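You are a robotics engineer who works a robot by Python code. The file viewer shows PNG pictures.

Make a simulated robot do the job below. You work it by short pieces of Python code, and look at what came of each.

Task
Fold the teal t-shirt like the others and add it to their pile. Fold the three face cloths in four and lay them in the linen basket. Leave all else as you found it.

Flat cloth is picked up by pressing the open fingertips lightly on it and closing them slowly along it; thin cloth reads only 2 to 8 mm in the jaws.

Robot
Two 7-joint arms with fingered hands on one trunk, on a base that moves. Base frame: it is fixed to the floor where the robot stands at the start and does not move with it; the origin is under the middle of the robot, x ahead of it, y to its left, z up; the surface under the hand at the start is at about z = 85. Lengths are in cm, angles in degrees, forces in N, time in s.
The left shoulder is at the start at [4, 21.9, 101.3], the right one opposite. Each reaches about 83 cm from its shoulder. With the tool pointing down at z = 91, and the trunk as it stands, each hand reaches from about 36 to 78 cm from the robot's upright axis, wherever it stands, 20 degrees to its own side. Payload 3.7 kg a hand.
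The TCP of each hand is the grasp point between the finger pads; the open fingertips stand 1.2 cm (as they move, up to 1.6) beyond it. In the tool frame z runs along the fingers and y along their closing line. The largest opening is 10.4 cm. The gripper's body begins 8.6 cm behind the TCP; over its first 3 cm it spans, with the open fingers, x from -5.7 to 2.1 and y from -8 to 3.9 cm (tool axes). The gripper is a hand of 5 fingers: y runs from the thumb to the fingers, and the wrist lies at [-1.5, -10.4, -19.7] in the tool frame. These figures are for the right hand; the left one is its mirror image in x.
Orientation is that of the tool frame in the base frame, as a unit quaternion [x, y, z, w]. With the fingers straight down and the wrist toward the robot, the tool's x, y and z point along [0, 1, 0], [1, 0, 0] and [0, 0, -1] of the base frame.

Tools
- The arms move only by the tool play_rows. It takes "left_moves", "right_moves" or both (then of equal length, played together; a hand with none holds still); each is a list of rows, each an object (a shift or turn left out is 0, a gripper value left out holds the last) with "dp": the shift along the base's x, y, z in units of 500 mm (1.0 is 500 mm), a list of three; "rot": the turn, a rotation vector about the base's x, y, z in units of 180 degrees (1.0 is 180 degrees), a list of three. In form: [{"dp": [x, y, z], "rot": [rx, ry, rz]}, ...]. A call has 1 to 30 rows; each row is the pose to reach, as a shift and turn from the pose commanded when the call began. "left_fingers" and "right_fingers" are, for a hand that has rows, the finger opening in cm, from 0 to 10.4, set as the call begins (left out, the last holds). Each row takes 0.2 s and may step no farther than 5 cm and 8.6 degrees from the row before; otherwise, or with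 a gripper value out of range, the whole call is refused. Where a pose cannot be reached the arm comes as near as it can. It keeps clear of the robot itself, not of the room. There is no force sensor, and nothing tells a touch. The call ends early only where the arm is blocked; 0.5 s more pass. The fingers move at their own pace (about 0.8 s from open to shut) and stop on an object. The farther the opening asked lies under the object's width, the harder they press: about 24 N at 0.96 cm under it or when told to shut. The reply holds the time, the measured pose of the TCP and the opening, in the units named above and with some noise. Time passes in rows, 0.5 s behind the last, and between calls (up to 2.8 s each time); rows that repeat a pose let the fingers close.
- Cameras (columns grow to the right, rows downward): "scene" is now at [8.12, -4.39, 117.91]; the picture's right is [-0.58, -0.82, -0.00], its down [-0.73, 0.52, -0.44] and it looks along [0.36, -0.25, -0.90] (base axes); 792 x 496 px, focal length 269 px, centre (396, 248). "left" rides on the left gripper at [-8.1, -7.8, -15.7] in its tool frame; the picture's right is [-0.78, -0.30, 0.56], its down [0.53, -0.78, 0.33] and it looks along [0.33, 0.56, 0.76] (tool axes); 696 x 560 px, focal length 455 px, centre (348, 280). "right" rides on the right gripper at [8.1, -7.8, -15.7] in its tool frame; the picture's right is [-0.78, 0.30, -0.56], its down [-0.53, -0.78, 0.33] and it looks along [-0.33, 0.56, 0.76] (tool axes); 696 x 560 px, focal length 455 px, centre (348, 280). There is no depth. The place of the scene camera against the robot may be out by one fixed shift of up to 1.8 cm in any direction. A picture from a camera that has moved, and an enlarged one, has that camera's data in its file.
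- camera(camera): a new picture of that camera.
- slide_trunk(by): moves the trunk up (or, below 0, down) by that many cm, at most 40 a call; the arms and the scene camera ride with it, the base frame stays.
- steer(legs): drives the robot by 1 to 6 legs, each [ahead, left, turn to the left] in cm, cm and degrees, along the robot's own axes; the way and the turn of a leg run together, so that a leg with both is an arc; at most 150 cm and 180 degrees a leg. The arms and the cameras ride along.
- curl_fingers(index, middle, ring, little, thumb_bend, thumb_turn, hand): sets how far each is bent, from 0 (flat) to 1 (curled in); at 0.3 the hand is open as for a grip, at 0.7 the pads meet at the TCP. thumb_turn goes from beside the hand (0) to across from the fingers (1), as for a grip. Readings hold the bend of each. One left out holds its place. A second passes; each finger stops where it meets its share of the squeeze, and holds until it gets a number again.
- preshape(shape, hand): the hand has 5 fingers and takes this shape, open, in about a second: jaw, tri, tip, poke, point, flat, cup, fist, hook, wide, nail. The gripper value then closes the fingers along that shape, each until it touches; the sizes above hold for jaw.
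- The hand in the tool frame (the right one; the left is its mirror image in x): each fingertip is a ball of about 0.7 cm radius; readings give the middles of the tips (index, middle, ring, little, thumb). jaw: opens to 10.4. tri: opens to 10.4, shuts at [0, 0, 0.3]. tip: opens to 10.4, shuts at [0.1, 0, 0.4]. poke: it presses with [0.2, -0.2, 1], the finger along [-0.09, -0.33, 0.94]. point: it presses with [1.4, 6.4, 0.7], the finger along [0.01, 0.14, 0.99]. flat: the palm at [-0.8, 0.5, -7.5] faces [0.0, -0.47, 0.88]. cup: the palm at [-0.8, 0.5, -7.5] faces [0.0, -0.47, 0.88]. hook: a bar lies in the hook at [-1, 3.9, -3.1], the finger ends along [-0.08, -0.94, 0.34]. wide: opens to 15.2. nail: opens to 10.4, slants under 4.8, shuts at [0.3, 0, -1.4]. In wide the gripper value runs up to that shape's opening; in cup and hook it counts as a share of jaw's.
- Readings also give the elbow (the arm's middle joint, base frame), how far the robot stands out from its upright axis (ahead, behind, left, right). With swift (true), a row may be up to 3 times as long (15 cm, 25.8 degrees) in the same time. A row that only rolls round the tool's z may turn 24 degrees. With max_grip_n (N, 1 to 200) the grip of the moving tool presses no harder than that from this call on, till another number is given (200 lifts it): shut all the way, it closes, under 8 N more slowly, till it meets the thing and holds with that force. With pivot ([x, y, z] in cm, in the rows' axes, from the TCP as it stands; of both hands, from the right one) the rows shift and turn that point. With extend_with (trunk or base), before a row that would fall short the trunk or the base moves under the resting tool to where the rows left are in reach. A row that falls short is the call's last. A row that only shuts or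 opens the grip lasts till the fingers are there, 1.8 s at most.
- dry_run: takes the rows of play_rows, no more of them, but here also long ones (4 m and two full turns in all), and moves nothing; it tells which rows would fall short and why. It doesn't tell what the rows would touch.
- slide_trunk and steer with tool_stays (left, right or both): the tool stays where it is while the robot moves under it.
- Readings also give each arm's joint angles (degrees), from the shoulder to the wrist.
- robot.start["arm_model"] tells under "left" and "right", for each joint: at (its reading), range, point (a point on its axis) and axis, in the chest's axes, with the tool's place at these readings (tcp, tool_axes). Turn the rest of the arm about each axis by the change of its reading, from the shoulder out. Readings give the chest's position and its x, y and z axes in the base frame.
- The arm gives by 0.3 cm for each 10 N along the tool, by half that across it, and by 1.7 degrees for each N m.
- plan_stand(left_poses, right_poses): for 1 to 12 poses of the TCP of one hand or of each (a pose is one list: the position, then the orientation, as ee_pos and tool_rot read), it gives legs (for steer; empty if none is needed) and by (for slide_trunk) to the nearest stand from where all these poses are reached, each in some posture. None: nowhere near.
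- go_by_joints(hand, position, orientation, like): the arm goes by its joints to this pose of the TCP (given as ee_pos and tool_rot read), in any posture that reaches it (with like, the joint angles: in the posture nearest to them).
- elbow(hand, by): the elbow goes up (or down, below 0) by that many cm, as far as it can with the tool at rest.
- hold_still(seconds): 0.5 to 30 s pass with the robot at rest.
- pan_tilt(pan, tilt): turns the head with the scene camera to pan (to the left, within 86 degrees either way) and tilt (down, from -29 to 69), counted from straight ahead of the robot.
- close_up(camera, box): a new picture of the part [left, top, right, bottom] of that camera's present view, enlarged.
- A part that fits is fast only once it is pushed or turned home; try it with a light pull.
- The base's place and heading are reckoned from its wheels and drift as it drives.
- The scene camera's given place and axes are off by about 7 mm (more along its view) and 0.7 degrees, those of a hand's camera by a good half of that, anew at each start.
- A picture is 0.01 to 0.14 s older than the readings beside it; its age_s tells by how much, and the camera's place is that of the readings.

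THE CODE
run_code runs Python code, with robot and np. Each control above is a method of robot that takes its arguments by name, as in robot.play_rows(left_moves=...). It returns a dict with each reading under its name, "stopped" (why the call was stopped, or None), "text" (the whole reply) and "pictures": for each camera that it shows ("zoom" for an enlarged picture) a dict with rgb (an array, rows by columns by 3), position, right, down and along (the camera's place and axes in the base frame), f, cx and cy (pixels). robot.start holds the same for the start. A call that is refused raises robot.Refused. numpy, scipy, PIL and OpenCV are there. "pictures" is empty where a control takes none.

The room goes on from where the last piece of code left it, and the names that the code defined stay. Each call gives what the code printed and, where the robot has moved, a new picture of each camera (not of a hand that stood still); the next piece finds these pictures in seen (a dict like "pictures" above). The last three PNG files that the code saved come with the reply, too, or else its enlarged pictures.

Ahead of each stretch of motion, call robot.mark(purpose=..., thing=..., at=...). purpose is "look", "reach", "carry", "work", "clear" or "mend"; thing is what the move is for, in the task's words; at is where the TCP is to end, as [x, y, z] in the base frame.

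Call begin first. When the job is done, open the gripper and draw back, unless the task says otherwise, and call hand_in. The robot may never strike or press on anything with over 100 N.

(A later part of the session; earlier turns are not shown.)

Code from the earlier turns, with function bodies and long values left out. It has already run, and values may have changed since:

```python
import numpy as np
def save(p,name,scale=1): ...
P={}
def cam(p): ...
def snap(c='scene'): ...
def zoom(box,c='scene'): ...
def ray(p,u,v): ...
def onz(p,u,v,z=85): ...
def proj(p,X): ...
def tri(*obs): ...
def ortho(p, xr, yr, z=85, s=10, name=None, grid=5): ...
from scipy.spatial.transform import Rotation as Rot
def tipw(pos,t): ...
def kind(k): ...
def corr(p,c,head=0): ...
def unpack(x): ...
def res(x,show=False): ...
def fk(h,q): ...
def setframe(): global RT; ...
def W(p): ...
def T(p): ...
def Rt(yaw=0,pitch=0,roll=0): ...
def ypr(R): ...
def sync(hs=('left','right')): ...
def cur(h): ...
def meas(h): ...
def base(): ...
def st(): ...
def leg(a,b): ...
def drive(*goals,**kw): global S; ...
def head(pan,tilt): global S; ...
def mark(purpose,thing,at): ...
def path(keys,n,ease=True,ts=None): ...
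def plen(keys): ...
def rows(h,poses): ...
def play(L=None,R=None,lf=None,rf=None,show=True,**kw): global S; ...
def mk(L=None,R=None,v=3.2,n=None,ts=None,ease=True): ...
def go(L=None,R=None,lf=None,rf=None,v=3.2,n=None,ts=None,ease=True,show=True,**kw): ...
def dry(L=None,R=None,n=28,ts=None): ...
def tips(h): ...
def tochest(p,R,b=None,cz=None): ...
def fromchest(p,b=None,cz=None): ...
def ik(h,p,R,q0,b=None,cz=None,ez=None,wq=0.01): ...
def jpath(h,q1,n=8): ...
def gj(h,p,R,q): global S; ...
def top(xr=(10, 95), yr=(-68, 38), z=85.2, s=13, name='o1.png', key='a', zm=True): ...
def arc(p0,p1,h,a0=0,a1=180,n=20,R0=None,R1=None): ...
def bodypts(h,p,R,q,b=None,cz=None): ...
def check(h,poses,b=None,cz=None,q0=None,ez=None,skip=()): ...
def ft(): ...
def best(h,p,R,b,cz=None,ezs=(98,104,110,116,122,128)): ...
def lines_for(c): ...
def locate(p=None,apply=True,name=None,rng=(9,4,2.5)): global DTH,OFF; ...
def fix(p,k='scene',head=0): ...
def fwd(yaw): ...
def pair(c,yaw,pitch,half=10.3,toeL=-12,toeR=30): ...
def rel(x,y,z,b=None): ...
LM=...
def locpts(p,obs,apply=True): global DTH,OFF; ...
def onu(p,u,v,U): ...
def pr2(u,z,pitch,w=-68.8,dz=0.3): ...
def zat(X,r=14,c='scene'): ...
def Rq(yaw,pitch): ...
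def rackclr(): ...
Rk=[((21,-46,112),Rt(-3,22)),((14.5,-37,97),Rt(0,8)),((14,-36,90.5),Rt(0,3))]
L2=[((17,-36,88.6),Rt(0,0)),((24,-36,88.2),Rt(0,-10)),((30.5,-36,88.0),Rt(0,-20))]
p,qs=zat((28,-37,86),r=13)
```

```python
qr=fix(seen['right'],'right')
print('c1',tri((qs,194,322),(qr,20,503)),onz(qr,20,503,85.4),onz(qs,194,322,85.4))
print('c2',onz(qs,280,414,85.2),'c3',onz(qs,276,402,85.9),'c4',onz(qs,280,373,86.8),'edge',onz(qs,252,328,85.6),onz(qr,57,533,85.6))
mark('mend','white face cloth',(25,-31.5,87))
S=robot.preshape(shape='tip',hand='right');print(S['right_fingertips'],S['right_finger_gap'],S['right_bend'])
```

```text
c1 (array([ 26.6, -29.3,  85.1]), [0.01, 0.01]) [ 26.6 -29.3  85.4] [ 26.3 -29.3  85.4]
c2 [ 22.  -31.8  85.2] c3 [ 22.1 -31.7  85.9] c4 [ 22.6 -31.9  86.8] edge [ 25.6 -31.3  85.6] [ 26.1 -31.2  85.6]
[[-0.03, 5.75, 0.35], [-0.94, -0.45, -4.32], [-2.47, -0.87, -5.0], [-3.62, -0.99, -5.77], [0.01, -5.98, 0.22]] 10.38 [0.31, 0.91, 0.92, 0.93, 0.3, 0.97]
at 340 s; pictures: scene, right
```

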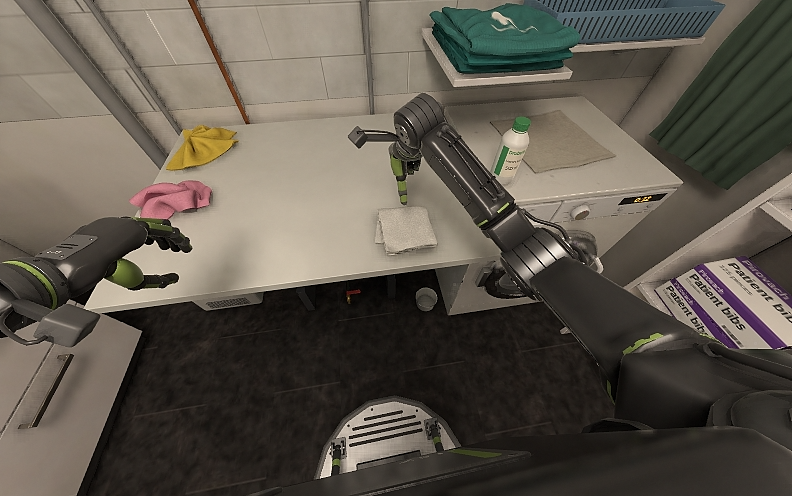

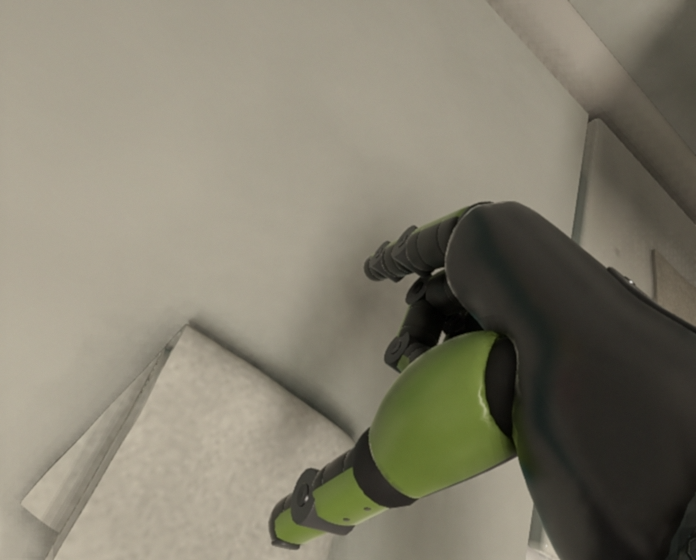

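```python
Rk=[((28,-32.5,92.5),Rt(20,-6)),((25.2,-31.2,89),Rt(30,-7))]
dry(R=Rk+[((25.2,-31.2,86.6),Rt(30,-7)),((23.8,-31.8,86.6),Rt(41,-15))])
go(R=Rk,rf=3.9,n=9)
ft()
p,qz=zat((25,-31,86),r=7,c='right');save(p,'z1.png')
ortho(qz,(20,31),(-37,-26),z=85.5,s=50,name='o1.png',grid=1)
```

```text
every row is in reach
right fingertips at the last pose, as now bent (base frame): [[31.4, -23.4, 84.7], [29.0, -27.6, 90.7], [30.1, -28.8, 91.5], [31.0, -29.4, 92.3], [24.1, -32.0, 87.8]]
t 341.9 stopped None base [-25.3 -25.4   1.3] chest z 122.17
  left [ 13.44   1.89 103.87] cmd [ 13.34   2.04 103.98] [-15.3  20.   -0.1] gap 3.27 elbow [-24.  26. 111.] q [-14.8, 68.4, 16.0, 143.9, 47.7, -57.3, 34.5]
  right [ 25.2  -31.32  88.95] cmd [ 25.2 -31.2  89. ] [30.  -7.3  0.1] gap 4.03 elbow [ -1. -55.  99.] q [38.4, 18.6, -40.3, 97.5, 32.3, -85.1, 15.1]
   left 3.27 [[-0.55, 2.29, 0.43], [1.05, 2.3, 0.32], [-0.01, -2.45, 0.29]] [[15.51, 0.75, 104.25], [15.91, 2.3, 104.35], [11.31, 2.46, 102.76]]
   right 4.03 [[0.01, 2.64, 0.34], [-0.86, -0.46, -4.72], [-0.01, -2.78, 0.25]] [[27.42, -30.02, 88.28], [25.75, -32.0, 93.69], [22.79, -32.72, 89.05]]
at 342 s; pictures: scene, right, z1.png, o1.png
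```

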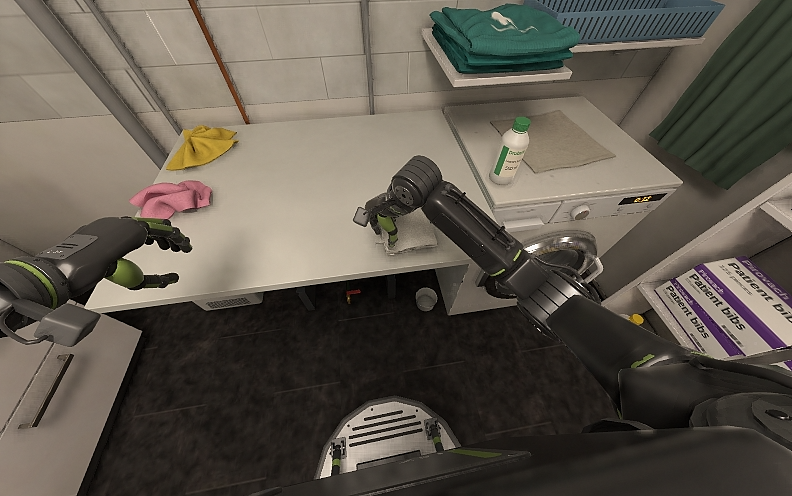

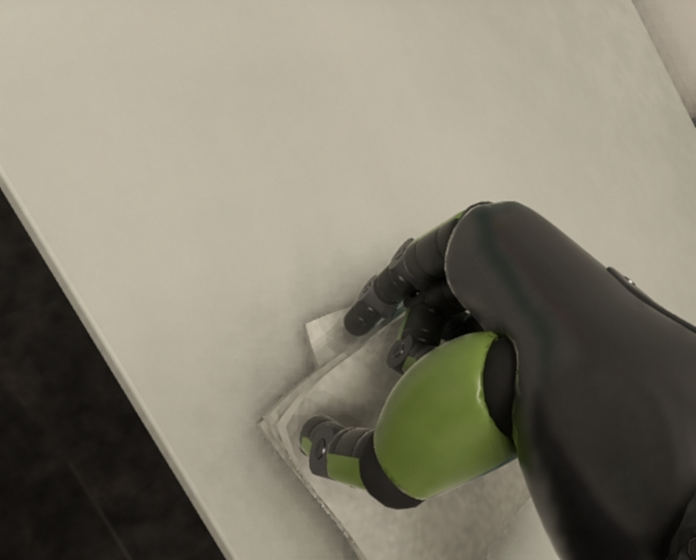

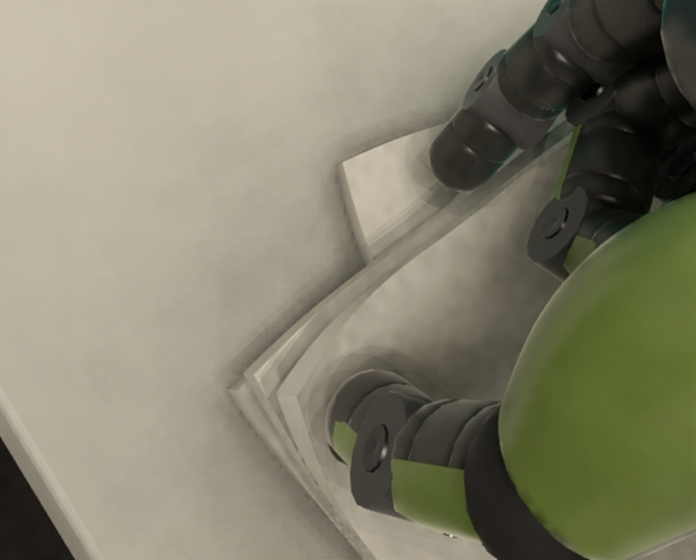

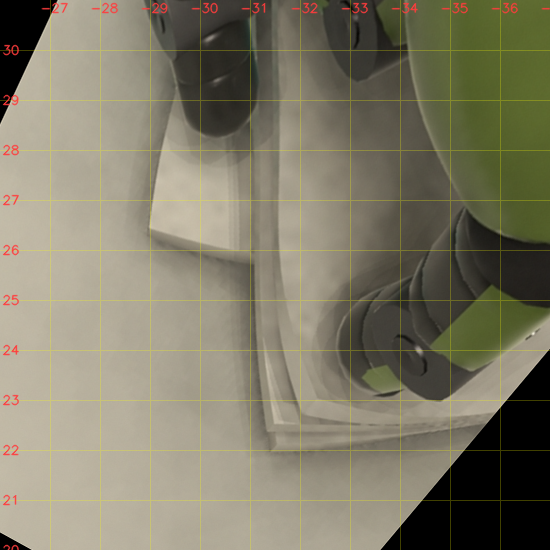

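```python
go(R=[((25.2,-30.9,86.7),Rt(31,-7))],n=4,show=False);ft()
go(R=[((23.85,-31.4,86.7),Rt(42,-14))],rf=1.0,max_grip_n=7.5,n=5,ease=False);ft()
p,qz=zat((25,-31,86),r=9,c='right');save(p,'z1.png')
p,qs=zat((28,-37,86),r=13);save(p,'z2.png')
```

```text
left 3.27 [[-0.55, 2.29, 0.43], [1.05, 2.3, 0.32], [-0.01, -2.45, 0.29]] [[15.48, 0.76, 104.25], [15.88, 2.31, 104.35], [11.28, 2.47, 102.76]]
   right 3.96 [[0.01, 2.64, 0.34], [-0.86, -0.46, -4.72], [-0.01, -2.78, 0.25]] [[27.42, -29.66, 86.09], [25.73, -31.66, 91.49], [22.82, -32.44, 86.82]]
t 344.7 stopped None base [-25.3 -25.4   1.3] chest z 122.27
  left [ 13.43   1.9  103.87] cmd [ 13.34   2.04 103.98] [-15.3  20.   -0.1] gap 3.27 elbow [-24.  26. 111.] q [-14.8, 68.4, 16.0, 143.9, 47.7, -57.3, 34.6]
  right [ 23.9  -31.51  86.63] cmd [ 23.85 -31.4   86.7 ] [ 42.1 -14.    0.2] gap 1.12 elbow [ -0. -55. 100.] q [40.8, 18.3, -43.1, 91.4, 40.0, -86.3, 3.1]
   left 3.27 [[-0.55, 2.29, 0.43], [1.05, 2.3, 0.32], [-0.01, -2.45, 0.29]] [[15.5, 0.77, 104.25], [15.9, 2.32, 104.35], [11.3, 2.47, 102.76]]
   right 1.12 [[0.2, 0.82, 0.24], [-0.91, -0.3, -5.61], [0.03, -0.98, 0.21]] [[24.32, -30.87, 86.2], [25.31, -31.49, 92.14], [23.14, -32.16, 86.66]]
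at 345 s; pictures: scene, right, z1.png, z2.png
```

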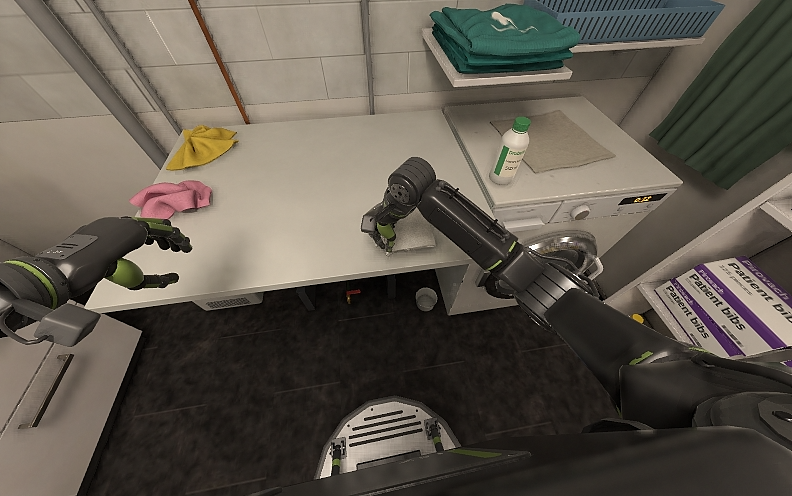

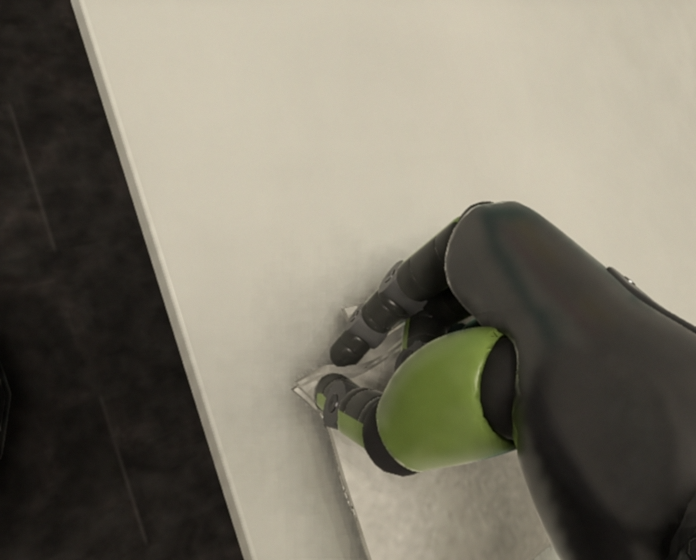

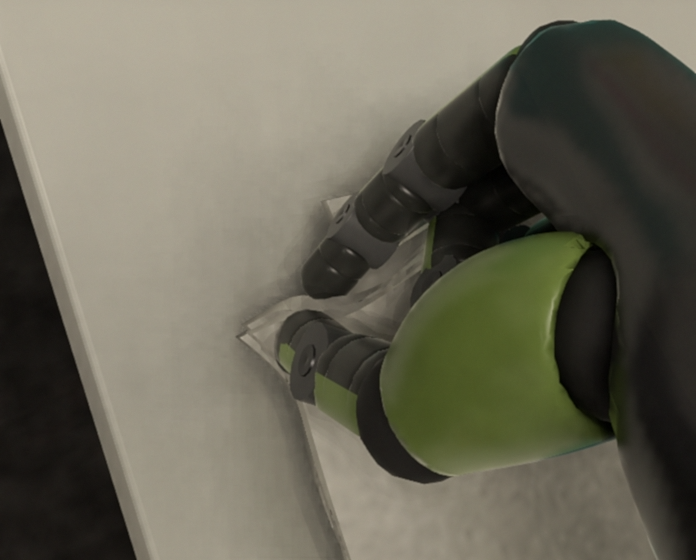

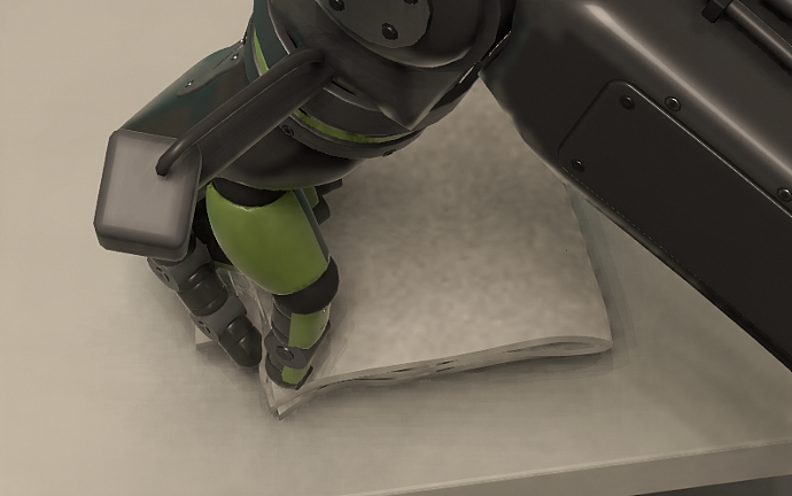

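```python
print(onz(qz,323,200,85.3),onz(qs,196,345,85.3),onz(qz,237,337,85.2),onz(qs,278,417,85.2))
go(R=[((24.1,-31.2,88.2),Rt(38,-11))],n=3,show=False)
go(R=[((24.8,-30.9,88.2),Rt(35,-9))],rf=3.2,n=3);ft()
p,qz=zat((25,-31,86),r=7,c='right')
ortho(qz,(20,31),(-37,-26),z=85.4,s=50,name='o1.png',grid=1)
```

```text
[ 25.3 -28.8  85.3] [ 25.4 -29.2  85.3] [ 21.9 -31.4  85.2] [ 21.9 -31.7  85.2]
t 347.5 stopped None base [-25.3 -25.4   1.3] chest z 122.27
  left [ 13.44   1.89 103.87] cmd [ 13.34   2.04 103.98] [-15.3  20.   -0.1] gap 3.27 elbow [-24.  26. 111.] q [-14.8, 68.4, 16.0, 143.9, 47.7, -57.3, 34.5]
  right [ 24.77 -31.13  88.02] cmd [ 24.8 -30.9  88.2] [34.9 -9.3  0. ] gap 3.04 elbow [ -1. -56. 100.] q [39.3, 18.5, -41.3, 95.1, 35.6, -84.8, 10.1]
   left 3.27 [[-0.55, 2.29, 0.43], [1.05, 2.3, 0.32], [-0.01, -2.45, 0.29]] [[15.51, 0.75, 104.25], [15.91, 2.3, 104.35], [11.31, 2.46, 102.76]]
   right 3.04 [[0.0, 2.28, 0.4], [-0.84, -0.44, -4.61], [-0.02, -2.47, 0.28]] [[26.56, -29.88, 87.26], [25.51, -31.65, 92.64], [22.75, -32.57, 88.14]]
at 347 s; pictures: scene, right, o1.png
```

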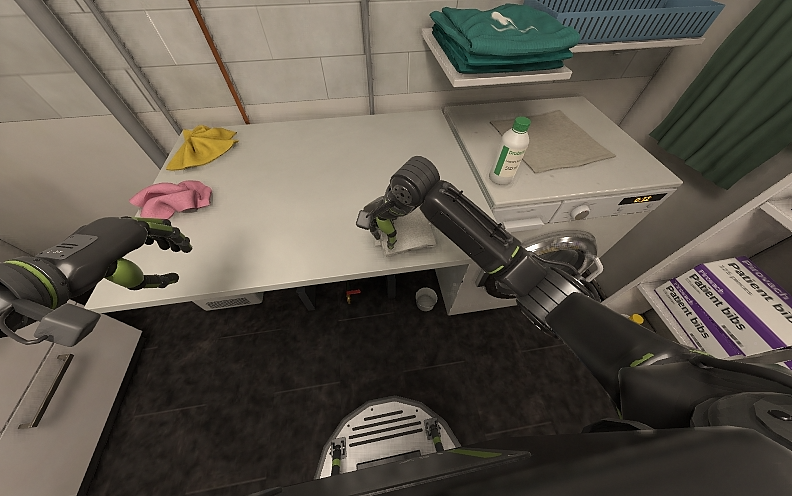

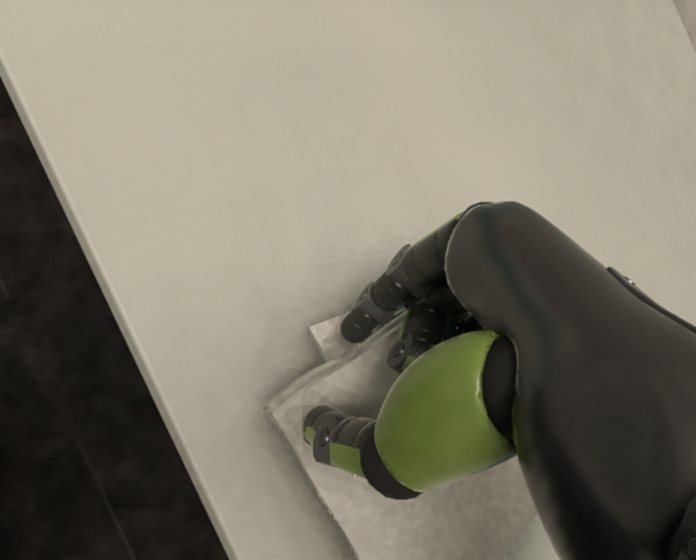

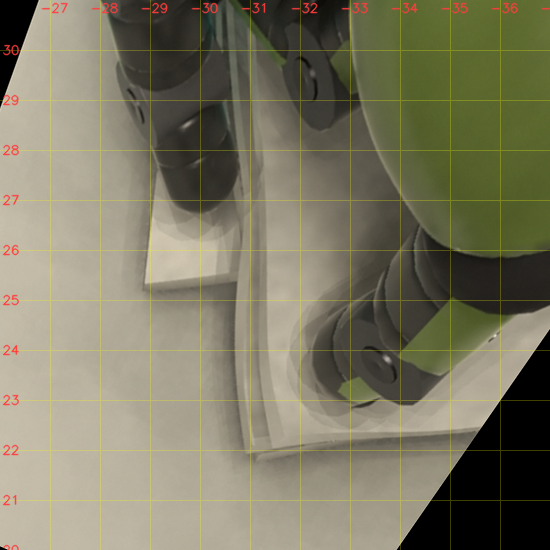

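```python
go(R=[((24.65,-30.7,86.35),Rt(37,-8.5))],n=3,show=False);ft()
go(R=[((23.35,-31.25,86.35),Rt(56,-16))],rf=1.3,max_grip_n=7.5,n=4,ease=False);ft()
p,qz=zat((25,-31,86),r=9,c='right');save(p,'z1.png')
p,qs=zat((28,-37,86),r=13);save(p,'z2.png')
```

```text
left 3.27 [[-0.55, 2.29, 0.43], [1.05, 2.3, 0.32], [-0.01, -2.45, 0.29]] [[15.44, 0.74, 104.28], [15.84, 2.3, 104.38], [11.24, 2.45, 102.79]]
   right 3.17 [[-0.06, 2.18, 0.4], [-0.84, -0.44, -4.61], [-0.03, -2.45, 0.23]] [[26.58, -29.58, 85.91], [25.55, -31.31, 91.25], [22.92, -32.29, 86.75]]
t 349.6 stopped None base [-25.3 -25.4   1.3] chest z 122.22
  left [ 13.43   1.9  103.89] cmd [ 13.34   2.04 103.98] [-15.3  20.   -0.1] gap 3.27 elbow [-24.  26. 111.] q [-14.7, 68.5, 15.8, 143.9, 47.6, -57.3, 34.6]
  right [ 23.46 -31.32  86.46] cmd [ 23.35 -31.25  86.35] [ 55.7 -15.6  -0.2] gap 1.18 elbow [  1. -56. 101.] q [43.4, 18.5, -45.4, 88.4, 46.6, -86.3, -9.9]
   left 3.27 [[-0.55, 2.29, 0.43], [1.05, 2.3, 0.32], [-0.01, -2.45, 0.29]] [[15.5, 0.77, 104.27], [15.9, 2.32, 104.37], [11.3, 2.47, 102.78]]
   right 1.18 [[0.03, 0.88, 0.29], [-0.8, -0.42, -4.96], [0.08, -1.21, 0.24]] [[23.87, -30.67, 85.94], [24.63, -30.99, 91.35], [22.7, -32.29, 86.55]]
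at 350 s; pictures: scene, right, z1.png, z2.png
```

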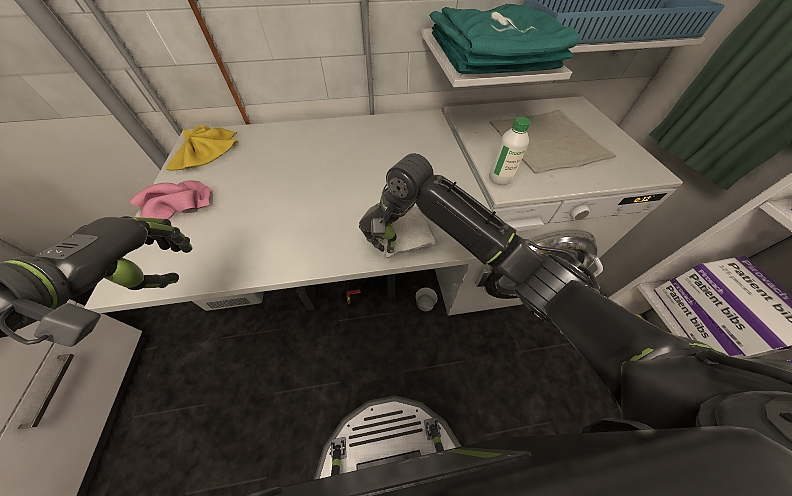

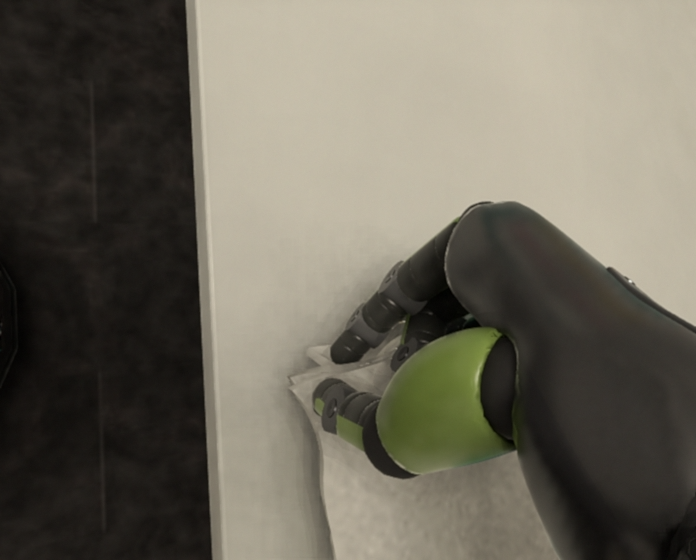

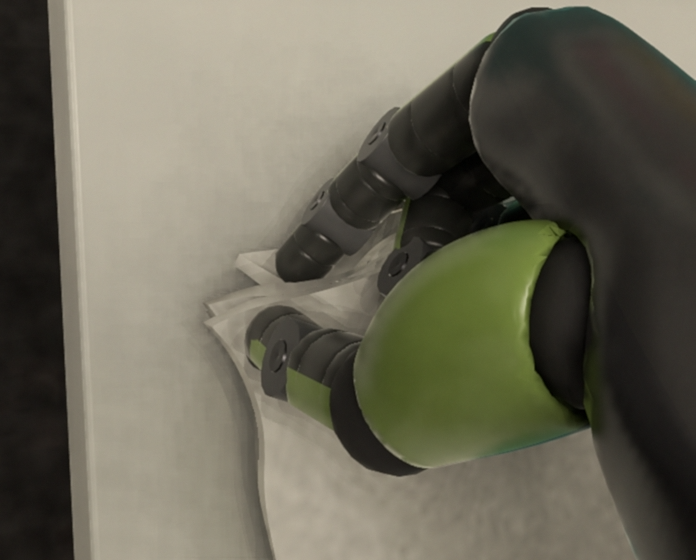

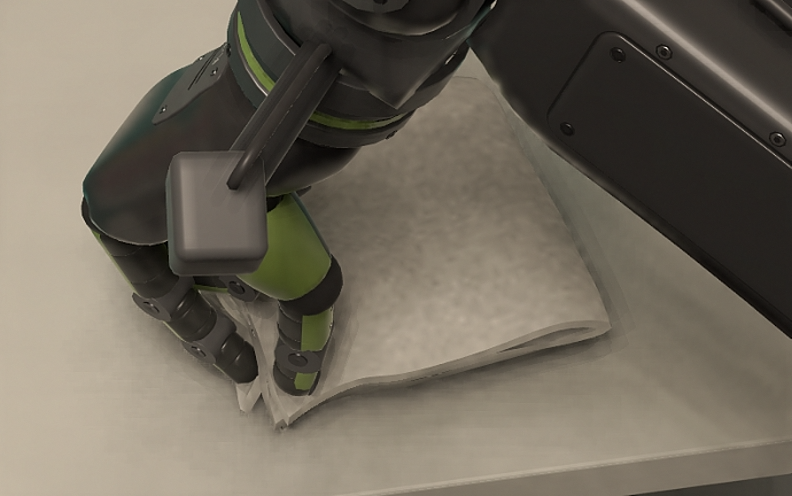

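```python
mark('reach','white face cloth',(35,-36,93))
go(R=[((23.8,-31.2,89.5),Rt(52,-14)),((29,-33,94),Rt(30,-9)),((35,-35.5,94),Rt(10,-8))],rf=3.8,n=11)
q=top((17,43),(-52,-22),86.2,30)
p,qs=zat((28,-37,86),r=13);save(p,'z1.png')
```

```text
t 352.5 stopped None base [-25.3 -25.4   1.3] chest z 122.2
  left [ 13.34   2.08 103.94] cmd [ 13.34   2.04 103.98] [-15.3  20.   -0.1] gap 3.27 elbow [-24.  26. 111.] q [-15.0, 68.4, 16.1, 144.0, 47.7, -57.3, 34.5]
  right [ 35.18 -35.74  93.88] cmd [ 35.  -35.5  94. ] [10.1 -8.2  0.2] gap 3.81 elbow [  4. -53. 105.] q [52.6, 14.3, -36.8, 77.1, 29.0, -87.0, 22.8]
at 352 s; pictures: scene, right, o1.png, z1.png
```

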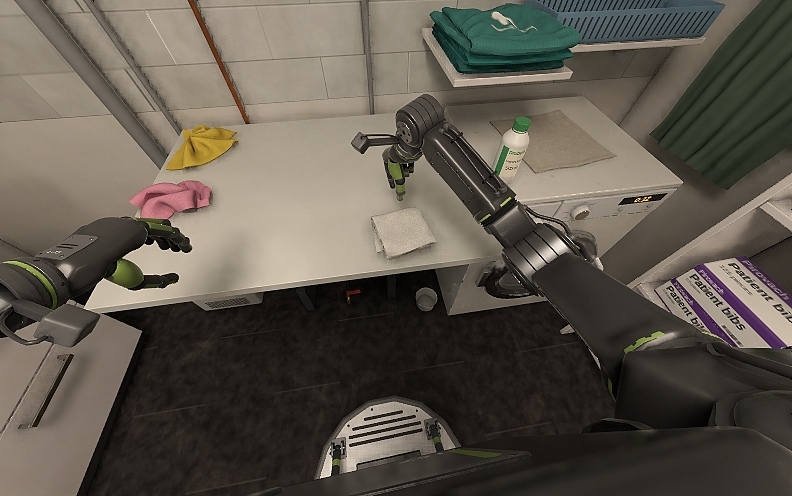

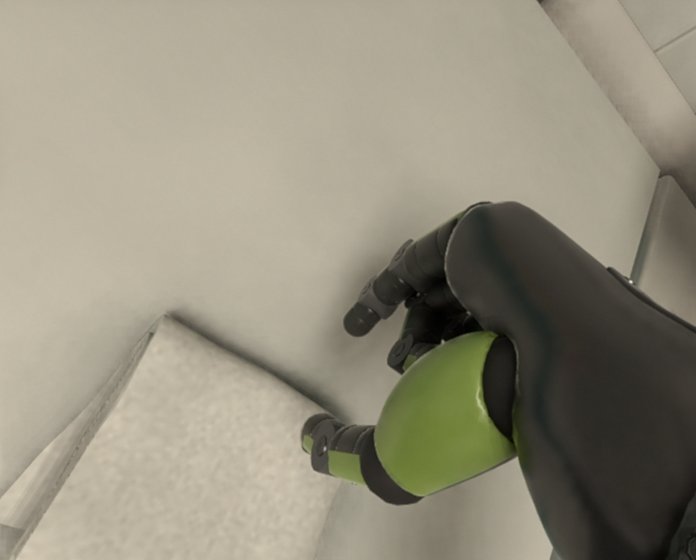

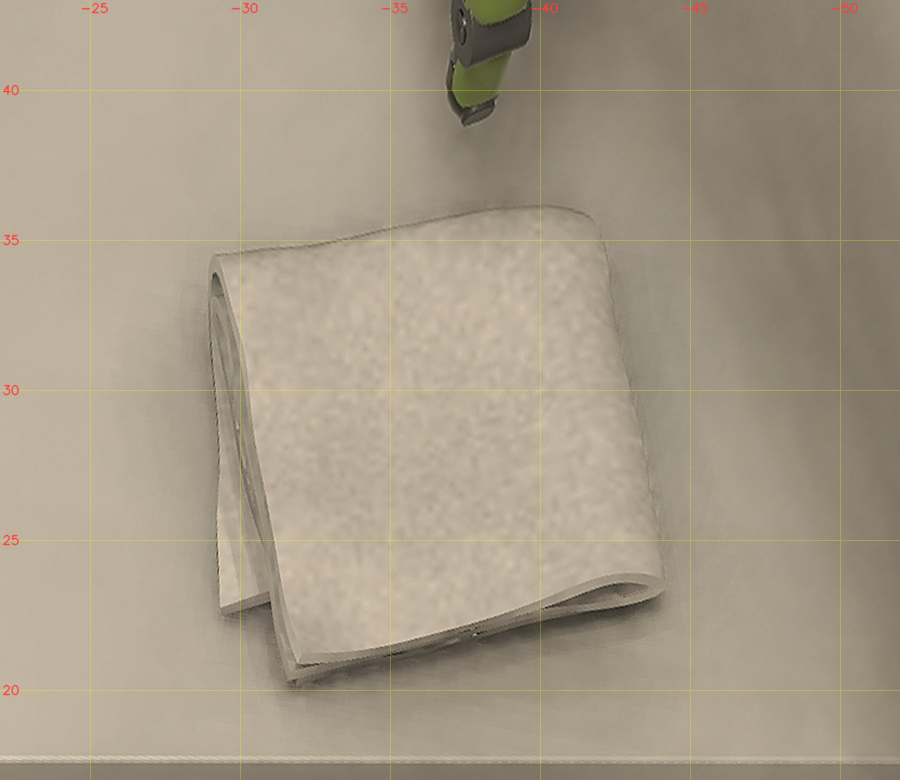

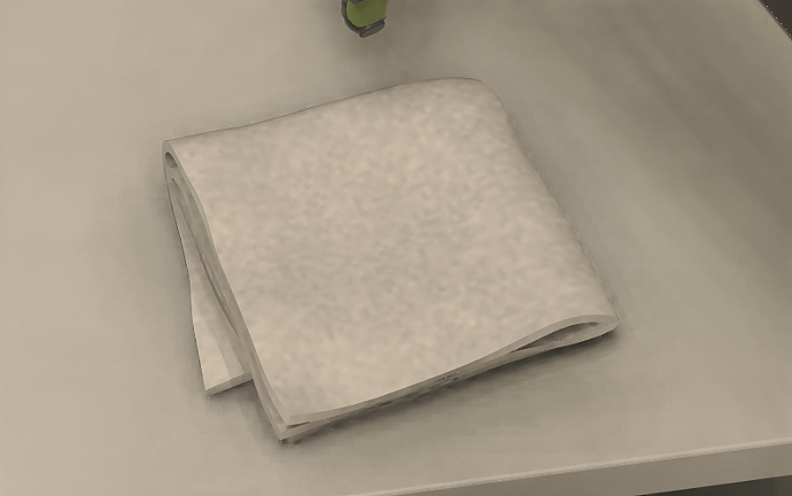

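```python
qr=fix(seen['right'],'right');print([onz(qr,*uv,86.3) for uv in[(167,316),(230,348),(290,388),(335,420)]])
Rk=[((33.9,-35.8,89.5),Rt(8,-13)),((33.6,-35.8,86.5),Rt(8,-14))]
dry(R=Rk+[((32.4,-36,86.6),Rt(8,-24))])
mark('reach','white face cloth',(33.6,-35.8,86.5))
go(R=Rk,n=7,show=False);ft()
go(R=[((32.4,-36,86.65),Rt(8,-23))],rf=0,max_grip_n=7.5,n=7,ease=False);ft()
p,qz=zat(meas('right')[0],r=9,c='right');save(p,'z1.png')
p,qs=zat((28,-37,86),r=13);save(p,'z2.png')
```

```text
[array([ 34. , -28.9,  86.3]), array([ 34.8, -32.4,  86.3]), array([ 35.2, -36.5,  86.3]), array([ 35.5, -39.8,  86.3])]
every row is in reach
right fingertips at the last pose, as now bent (base frame): [[39.1, -29.8, 85.0], [38.9, -30.7, 90.9], [39.3, -32.3, 91.8], [39.6, -33.4, 92.4], [34.5, -31.2, 87.3]]
   left 3.27 [[-0.55, 2.29, 0.43], [1.05, 2.3, 0.32], [-0.01, -2.45, 0.29]] [[15.39, 0.84, 104.31], [15.78, 2.39, 104.41], [11.19, 2.55, 102.82]]
   right 3.87 [[-0.05, 2.49, 0.3], [-0.77, -0.33, -4.73], [-0.02, -2.71, 0.27]] [[36.14, -35.71, 85.88], [34.67, -36.65, 91.43], [31.13, -36.38, 87.11]]
t 356.3 stopped None base [-25.3 -25.4   1.3] chest z 122.19
  left [ 13.36   1.98 103.93] cmd [ 13.34   2.04 103.98] [-15.3  20.   -0.1] gap 3.27 elbow [-24.  26. 111.] q [-14.8, 68.5, 16.1, 144.0, 47.7, -57.4, 34.6]
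  right [ 32.6  -36.02  86.67] cmd [ 32.4  -36.    86.65] [  8.  -22.8   0.1] gap 0.24 elbow [  5. -51. 104.] q [52.8, 10.8, -39.3, 62.4, 32.3, -88.6, 21.2]
   left 3.27 [[-0.55, 2.29, 0.43], [1.05, 2.3, 0.32], [-0.01, -2.45, 0.29]] [[15.44, 0.85, 104.31], [15.83, 2.4, 104.41], [11.24, 2.56, 102.82]]
   right 0.24 [[0.19, 0.76, 0.42], [-0.88, -0.3, -5.12], [-0.04, -1.63, 0.43]] [[33.11, -35.76, 85.99], [34.42, -36.67, 91.5], [30.95, -36.3, 86.91]]
at 356 s; pictures: scene, right, z1.png, z2.png
```

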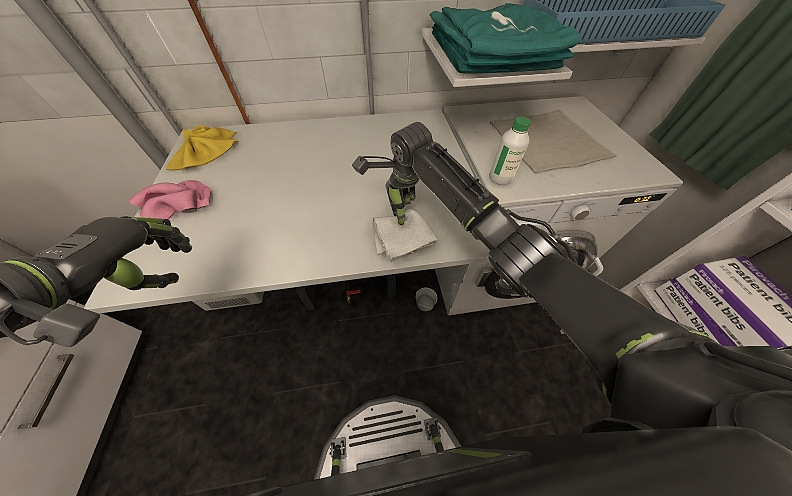

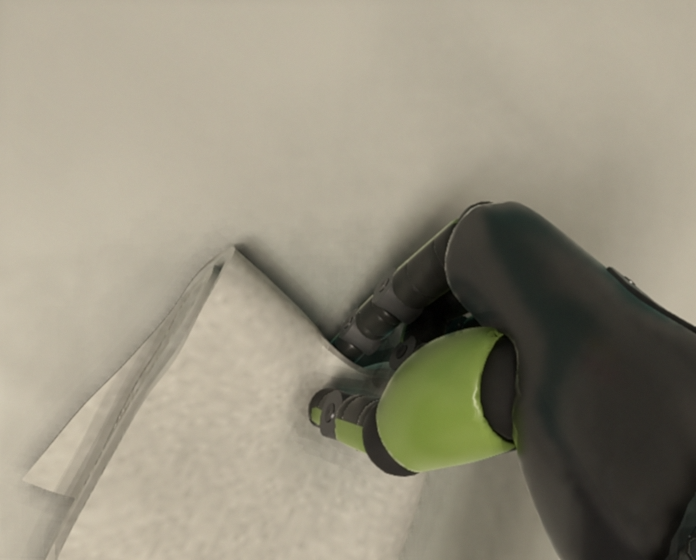

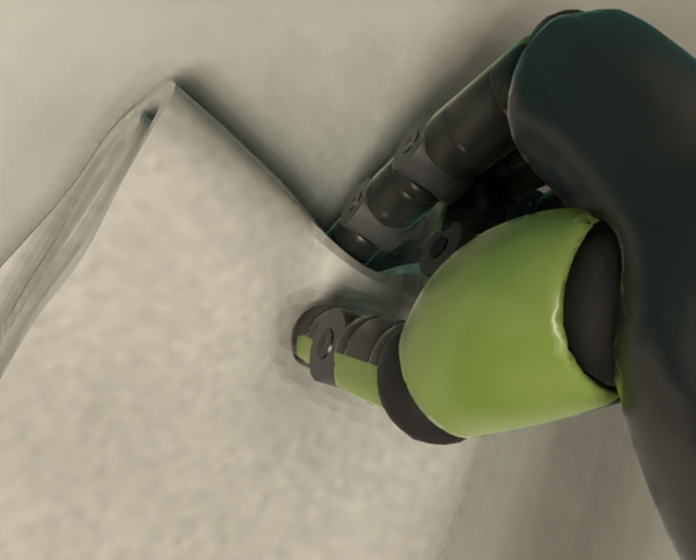

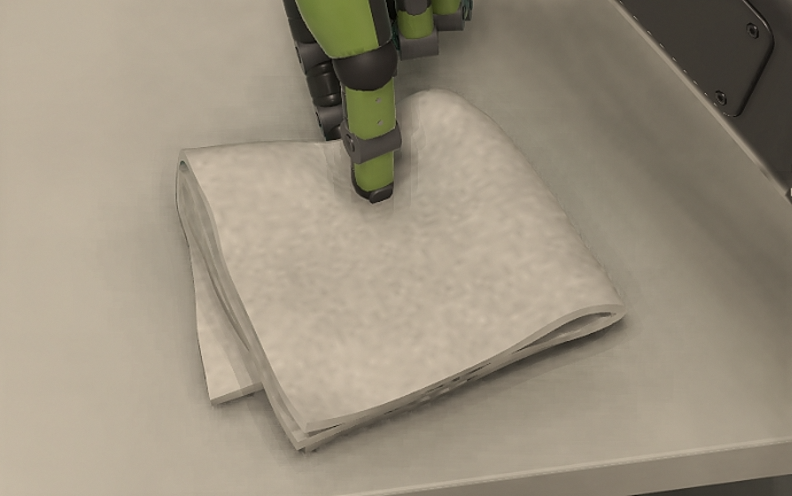

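```python
mark('carry','white face cloth',(82,-125,113))
go(R=[((31.5,-36,91),Rt(8,-18)),((30,-37,102),Rt(4,0))],rf=0,max_grip_n=10,n=11);ft()
p,qs=zat(meas('right')[0]+[0,0,-5],r=13);save(p,'z2.png')
```

```text
t 358.9 stopped None base [-25.3 -25.4   1.3] chest z 122.18
  left [ 13.32   2.02 103.92] cmd [ 13.34   2.04 103.98] [-15.3  20.   -0.1] gap 3.27 elbow [-24.  26. 111.] q [-14.9, 68.4, 16.1, 143.9, 47.8, -57.3, 34.5]
  right [ 30.04 -37.15 101.83] cmd [ 30. -37. 102.] [ 3.9  0.2 -0. ] gap 0.18 elbow [  3. -57. 104.] q [50.4, 20.2, -34.2, 102.2, 25.8, -100.1, 34.9]
   left 3.27 [[-0.55, 2.29, 0.43], [1.05, 2.3, 0.32], [-0.01, -2.45, 0.29]] [[15.39, 0.88, 104.3], [15.79, 2.43, 104.4], [11.19, 2.59, 102.81]]
   right 0.18 [[0.13, 0.76, 0.37], [-0.86, -0.24, -5.85], [-0.28, -1.48, 0.29]] [[30.79, -36.97, 101.46], [29.84, -38.02, 107.68], [28.58, -37.53, 101.54]]
at 360 s; pictures: scene, right, z2.png
```

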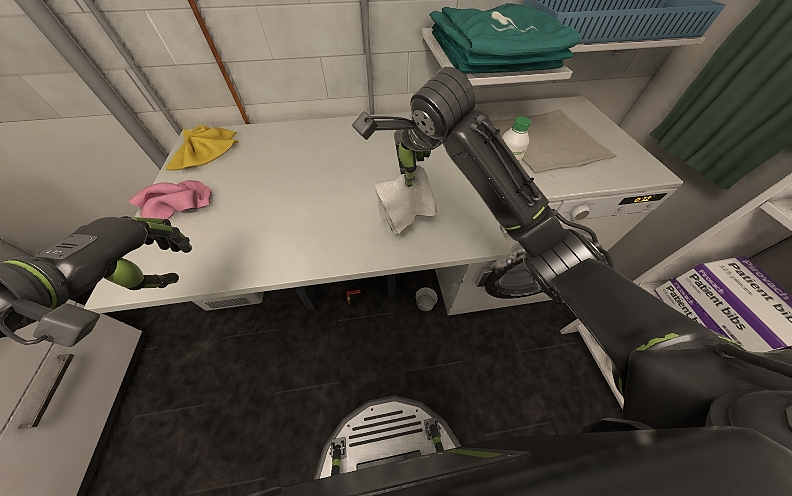

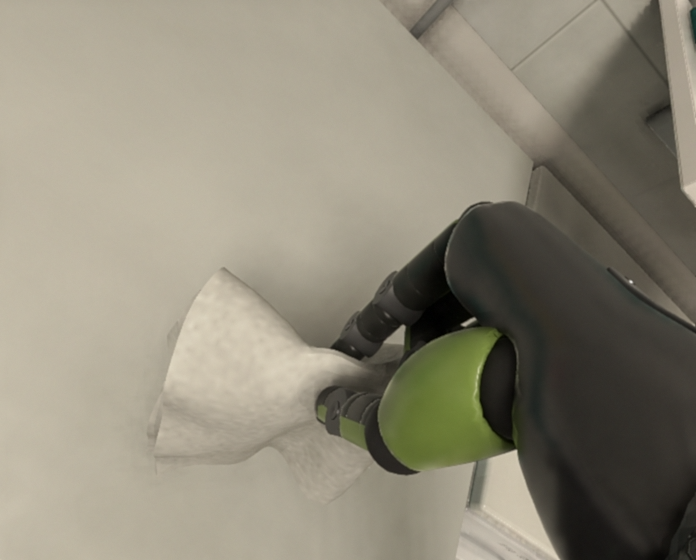

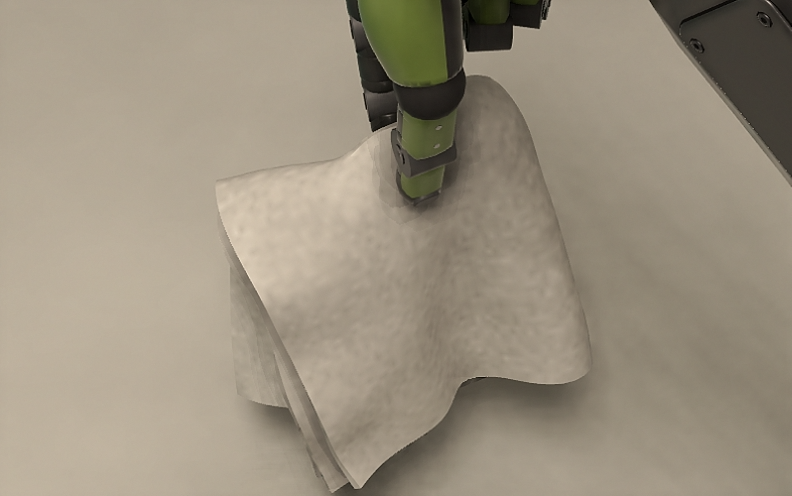

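```python
BS=(4.5,-87,20)
Rk=[(rel(52,-34,120),Rt(base()[2]-14,24))]
dry(R=Rk)
go(R=Rk,n=10)
def elat(b):
    b0=base();el=T(S['right_elbow']);elr=Rot.from_euler('z',-b0[2],degrees=True).apply(el-[b0[0],b0[1],0]);return np.round(rel(*elr,b),1)
print(elat((-13,-72,10)),elat((-4,-79.5,15)),elat(BS),rel(52,-34,120,BS))
```

```text
every row is in reach
right fingertips at the last pose, as now bent (base frame): [[36.3, -53.0, 119.8], [32.8, -53.8, 125.1], [32.2, -55.5, 125.7], [31.8, -56.6, 126.0], [34.3, -53.3, 119.0]]
t 363.7 stopped None base [-25.3 -25.4   1.3] chest z 122.21
  left [ 13.46   2.04 103.87] cmd [ 13.34   2.04 103.98] [-15.3  20.   -0.1] gap 3.27 elbow [-24.  26. 111.] q [-14.9, 68.4, 16.0, 143.8, 47.7, -57.2, 34.5]
  right [ 27.4  -58.65 119.86] cmd [ 27.42 -58.27 120.  ] [-12.5  23.9  -0.4] gap 0.18 elbow [ -2. -69. 110.] q [52.4, 44.7, -11.3, 119.3, 30.3, -101.9, 32.8]
[  17.  -111.2  110. ] [  29.3 -115.9  110. ] [  40.8 -120.4  110. ] [  64.99270115 -101.16450165  120.        ]
at 364 s; pictures: scene, right
```

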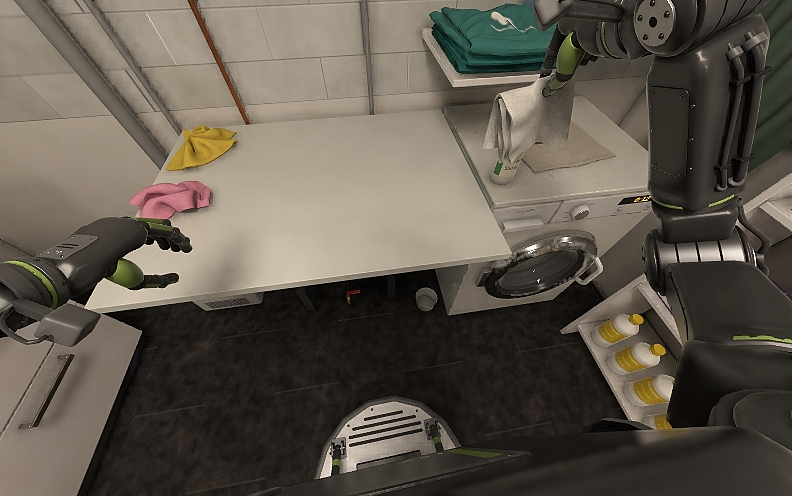

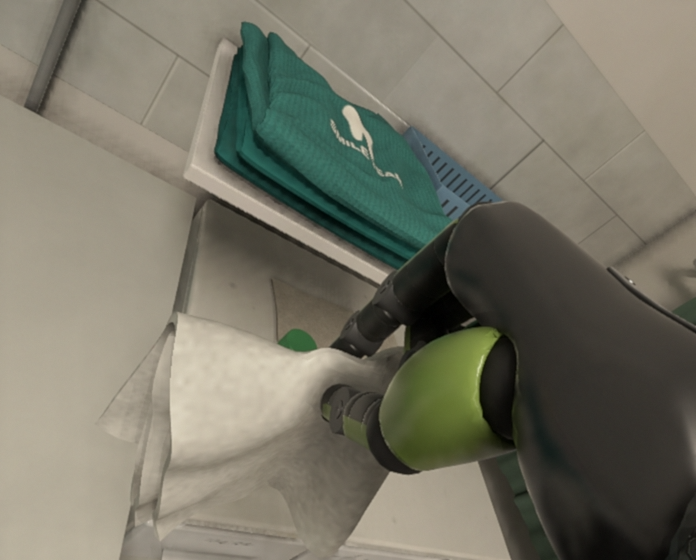

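```python
drive((-11,-68.5,11),BS);rackclr()
head(-24,36)
p=snap();save(p,'s1.png',2);P['bk']=p;q=fix(p)
for k in('sfl','sfr','bfr','bbr','bfl','bbl','wfl'): print(k,np.round(np.array(proj(q,LM[k]))*2))
```

```text
[[9.65, -44.4, 9.73], [10.0, -21.99, 9.0]]
t 369.4 stopped None base [  3.4 -86.   19.9] chest z 122.23
  left [ 31.48 -47.43 103.94] cmd [ 31.48 -47.43 103.94] [ 3.5 19.9  0.1] gap 3.27 elbow [-11. -37. 111.] q [-14.9, 68.4, 16.0, 143.8, 47.7, -57.2, 34.5]
  right [  64.47 -100.09  119.8 ] cmd [  64.47 -100.09  119.8 ] [ 6.1 23.9 -0.1] gap 0.18 elbow [  40. -119.  110.] q [52.4, 44.6, -11.2, 119.3, 30.4, -101.9, 32.9]
upper arm axis to rack corner 10.8 elbow [  40.3 -119.2  109.8]
sfl [383. 575.]
sfr [729. 560.]
bfr [1194.  376.]
bbr [1103.  320.]
bfl [746. 387.]
bbl [745. 327.]
wfl [510. 912.]
at 371 s; pictures: scene, right, left, s1.png
```

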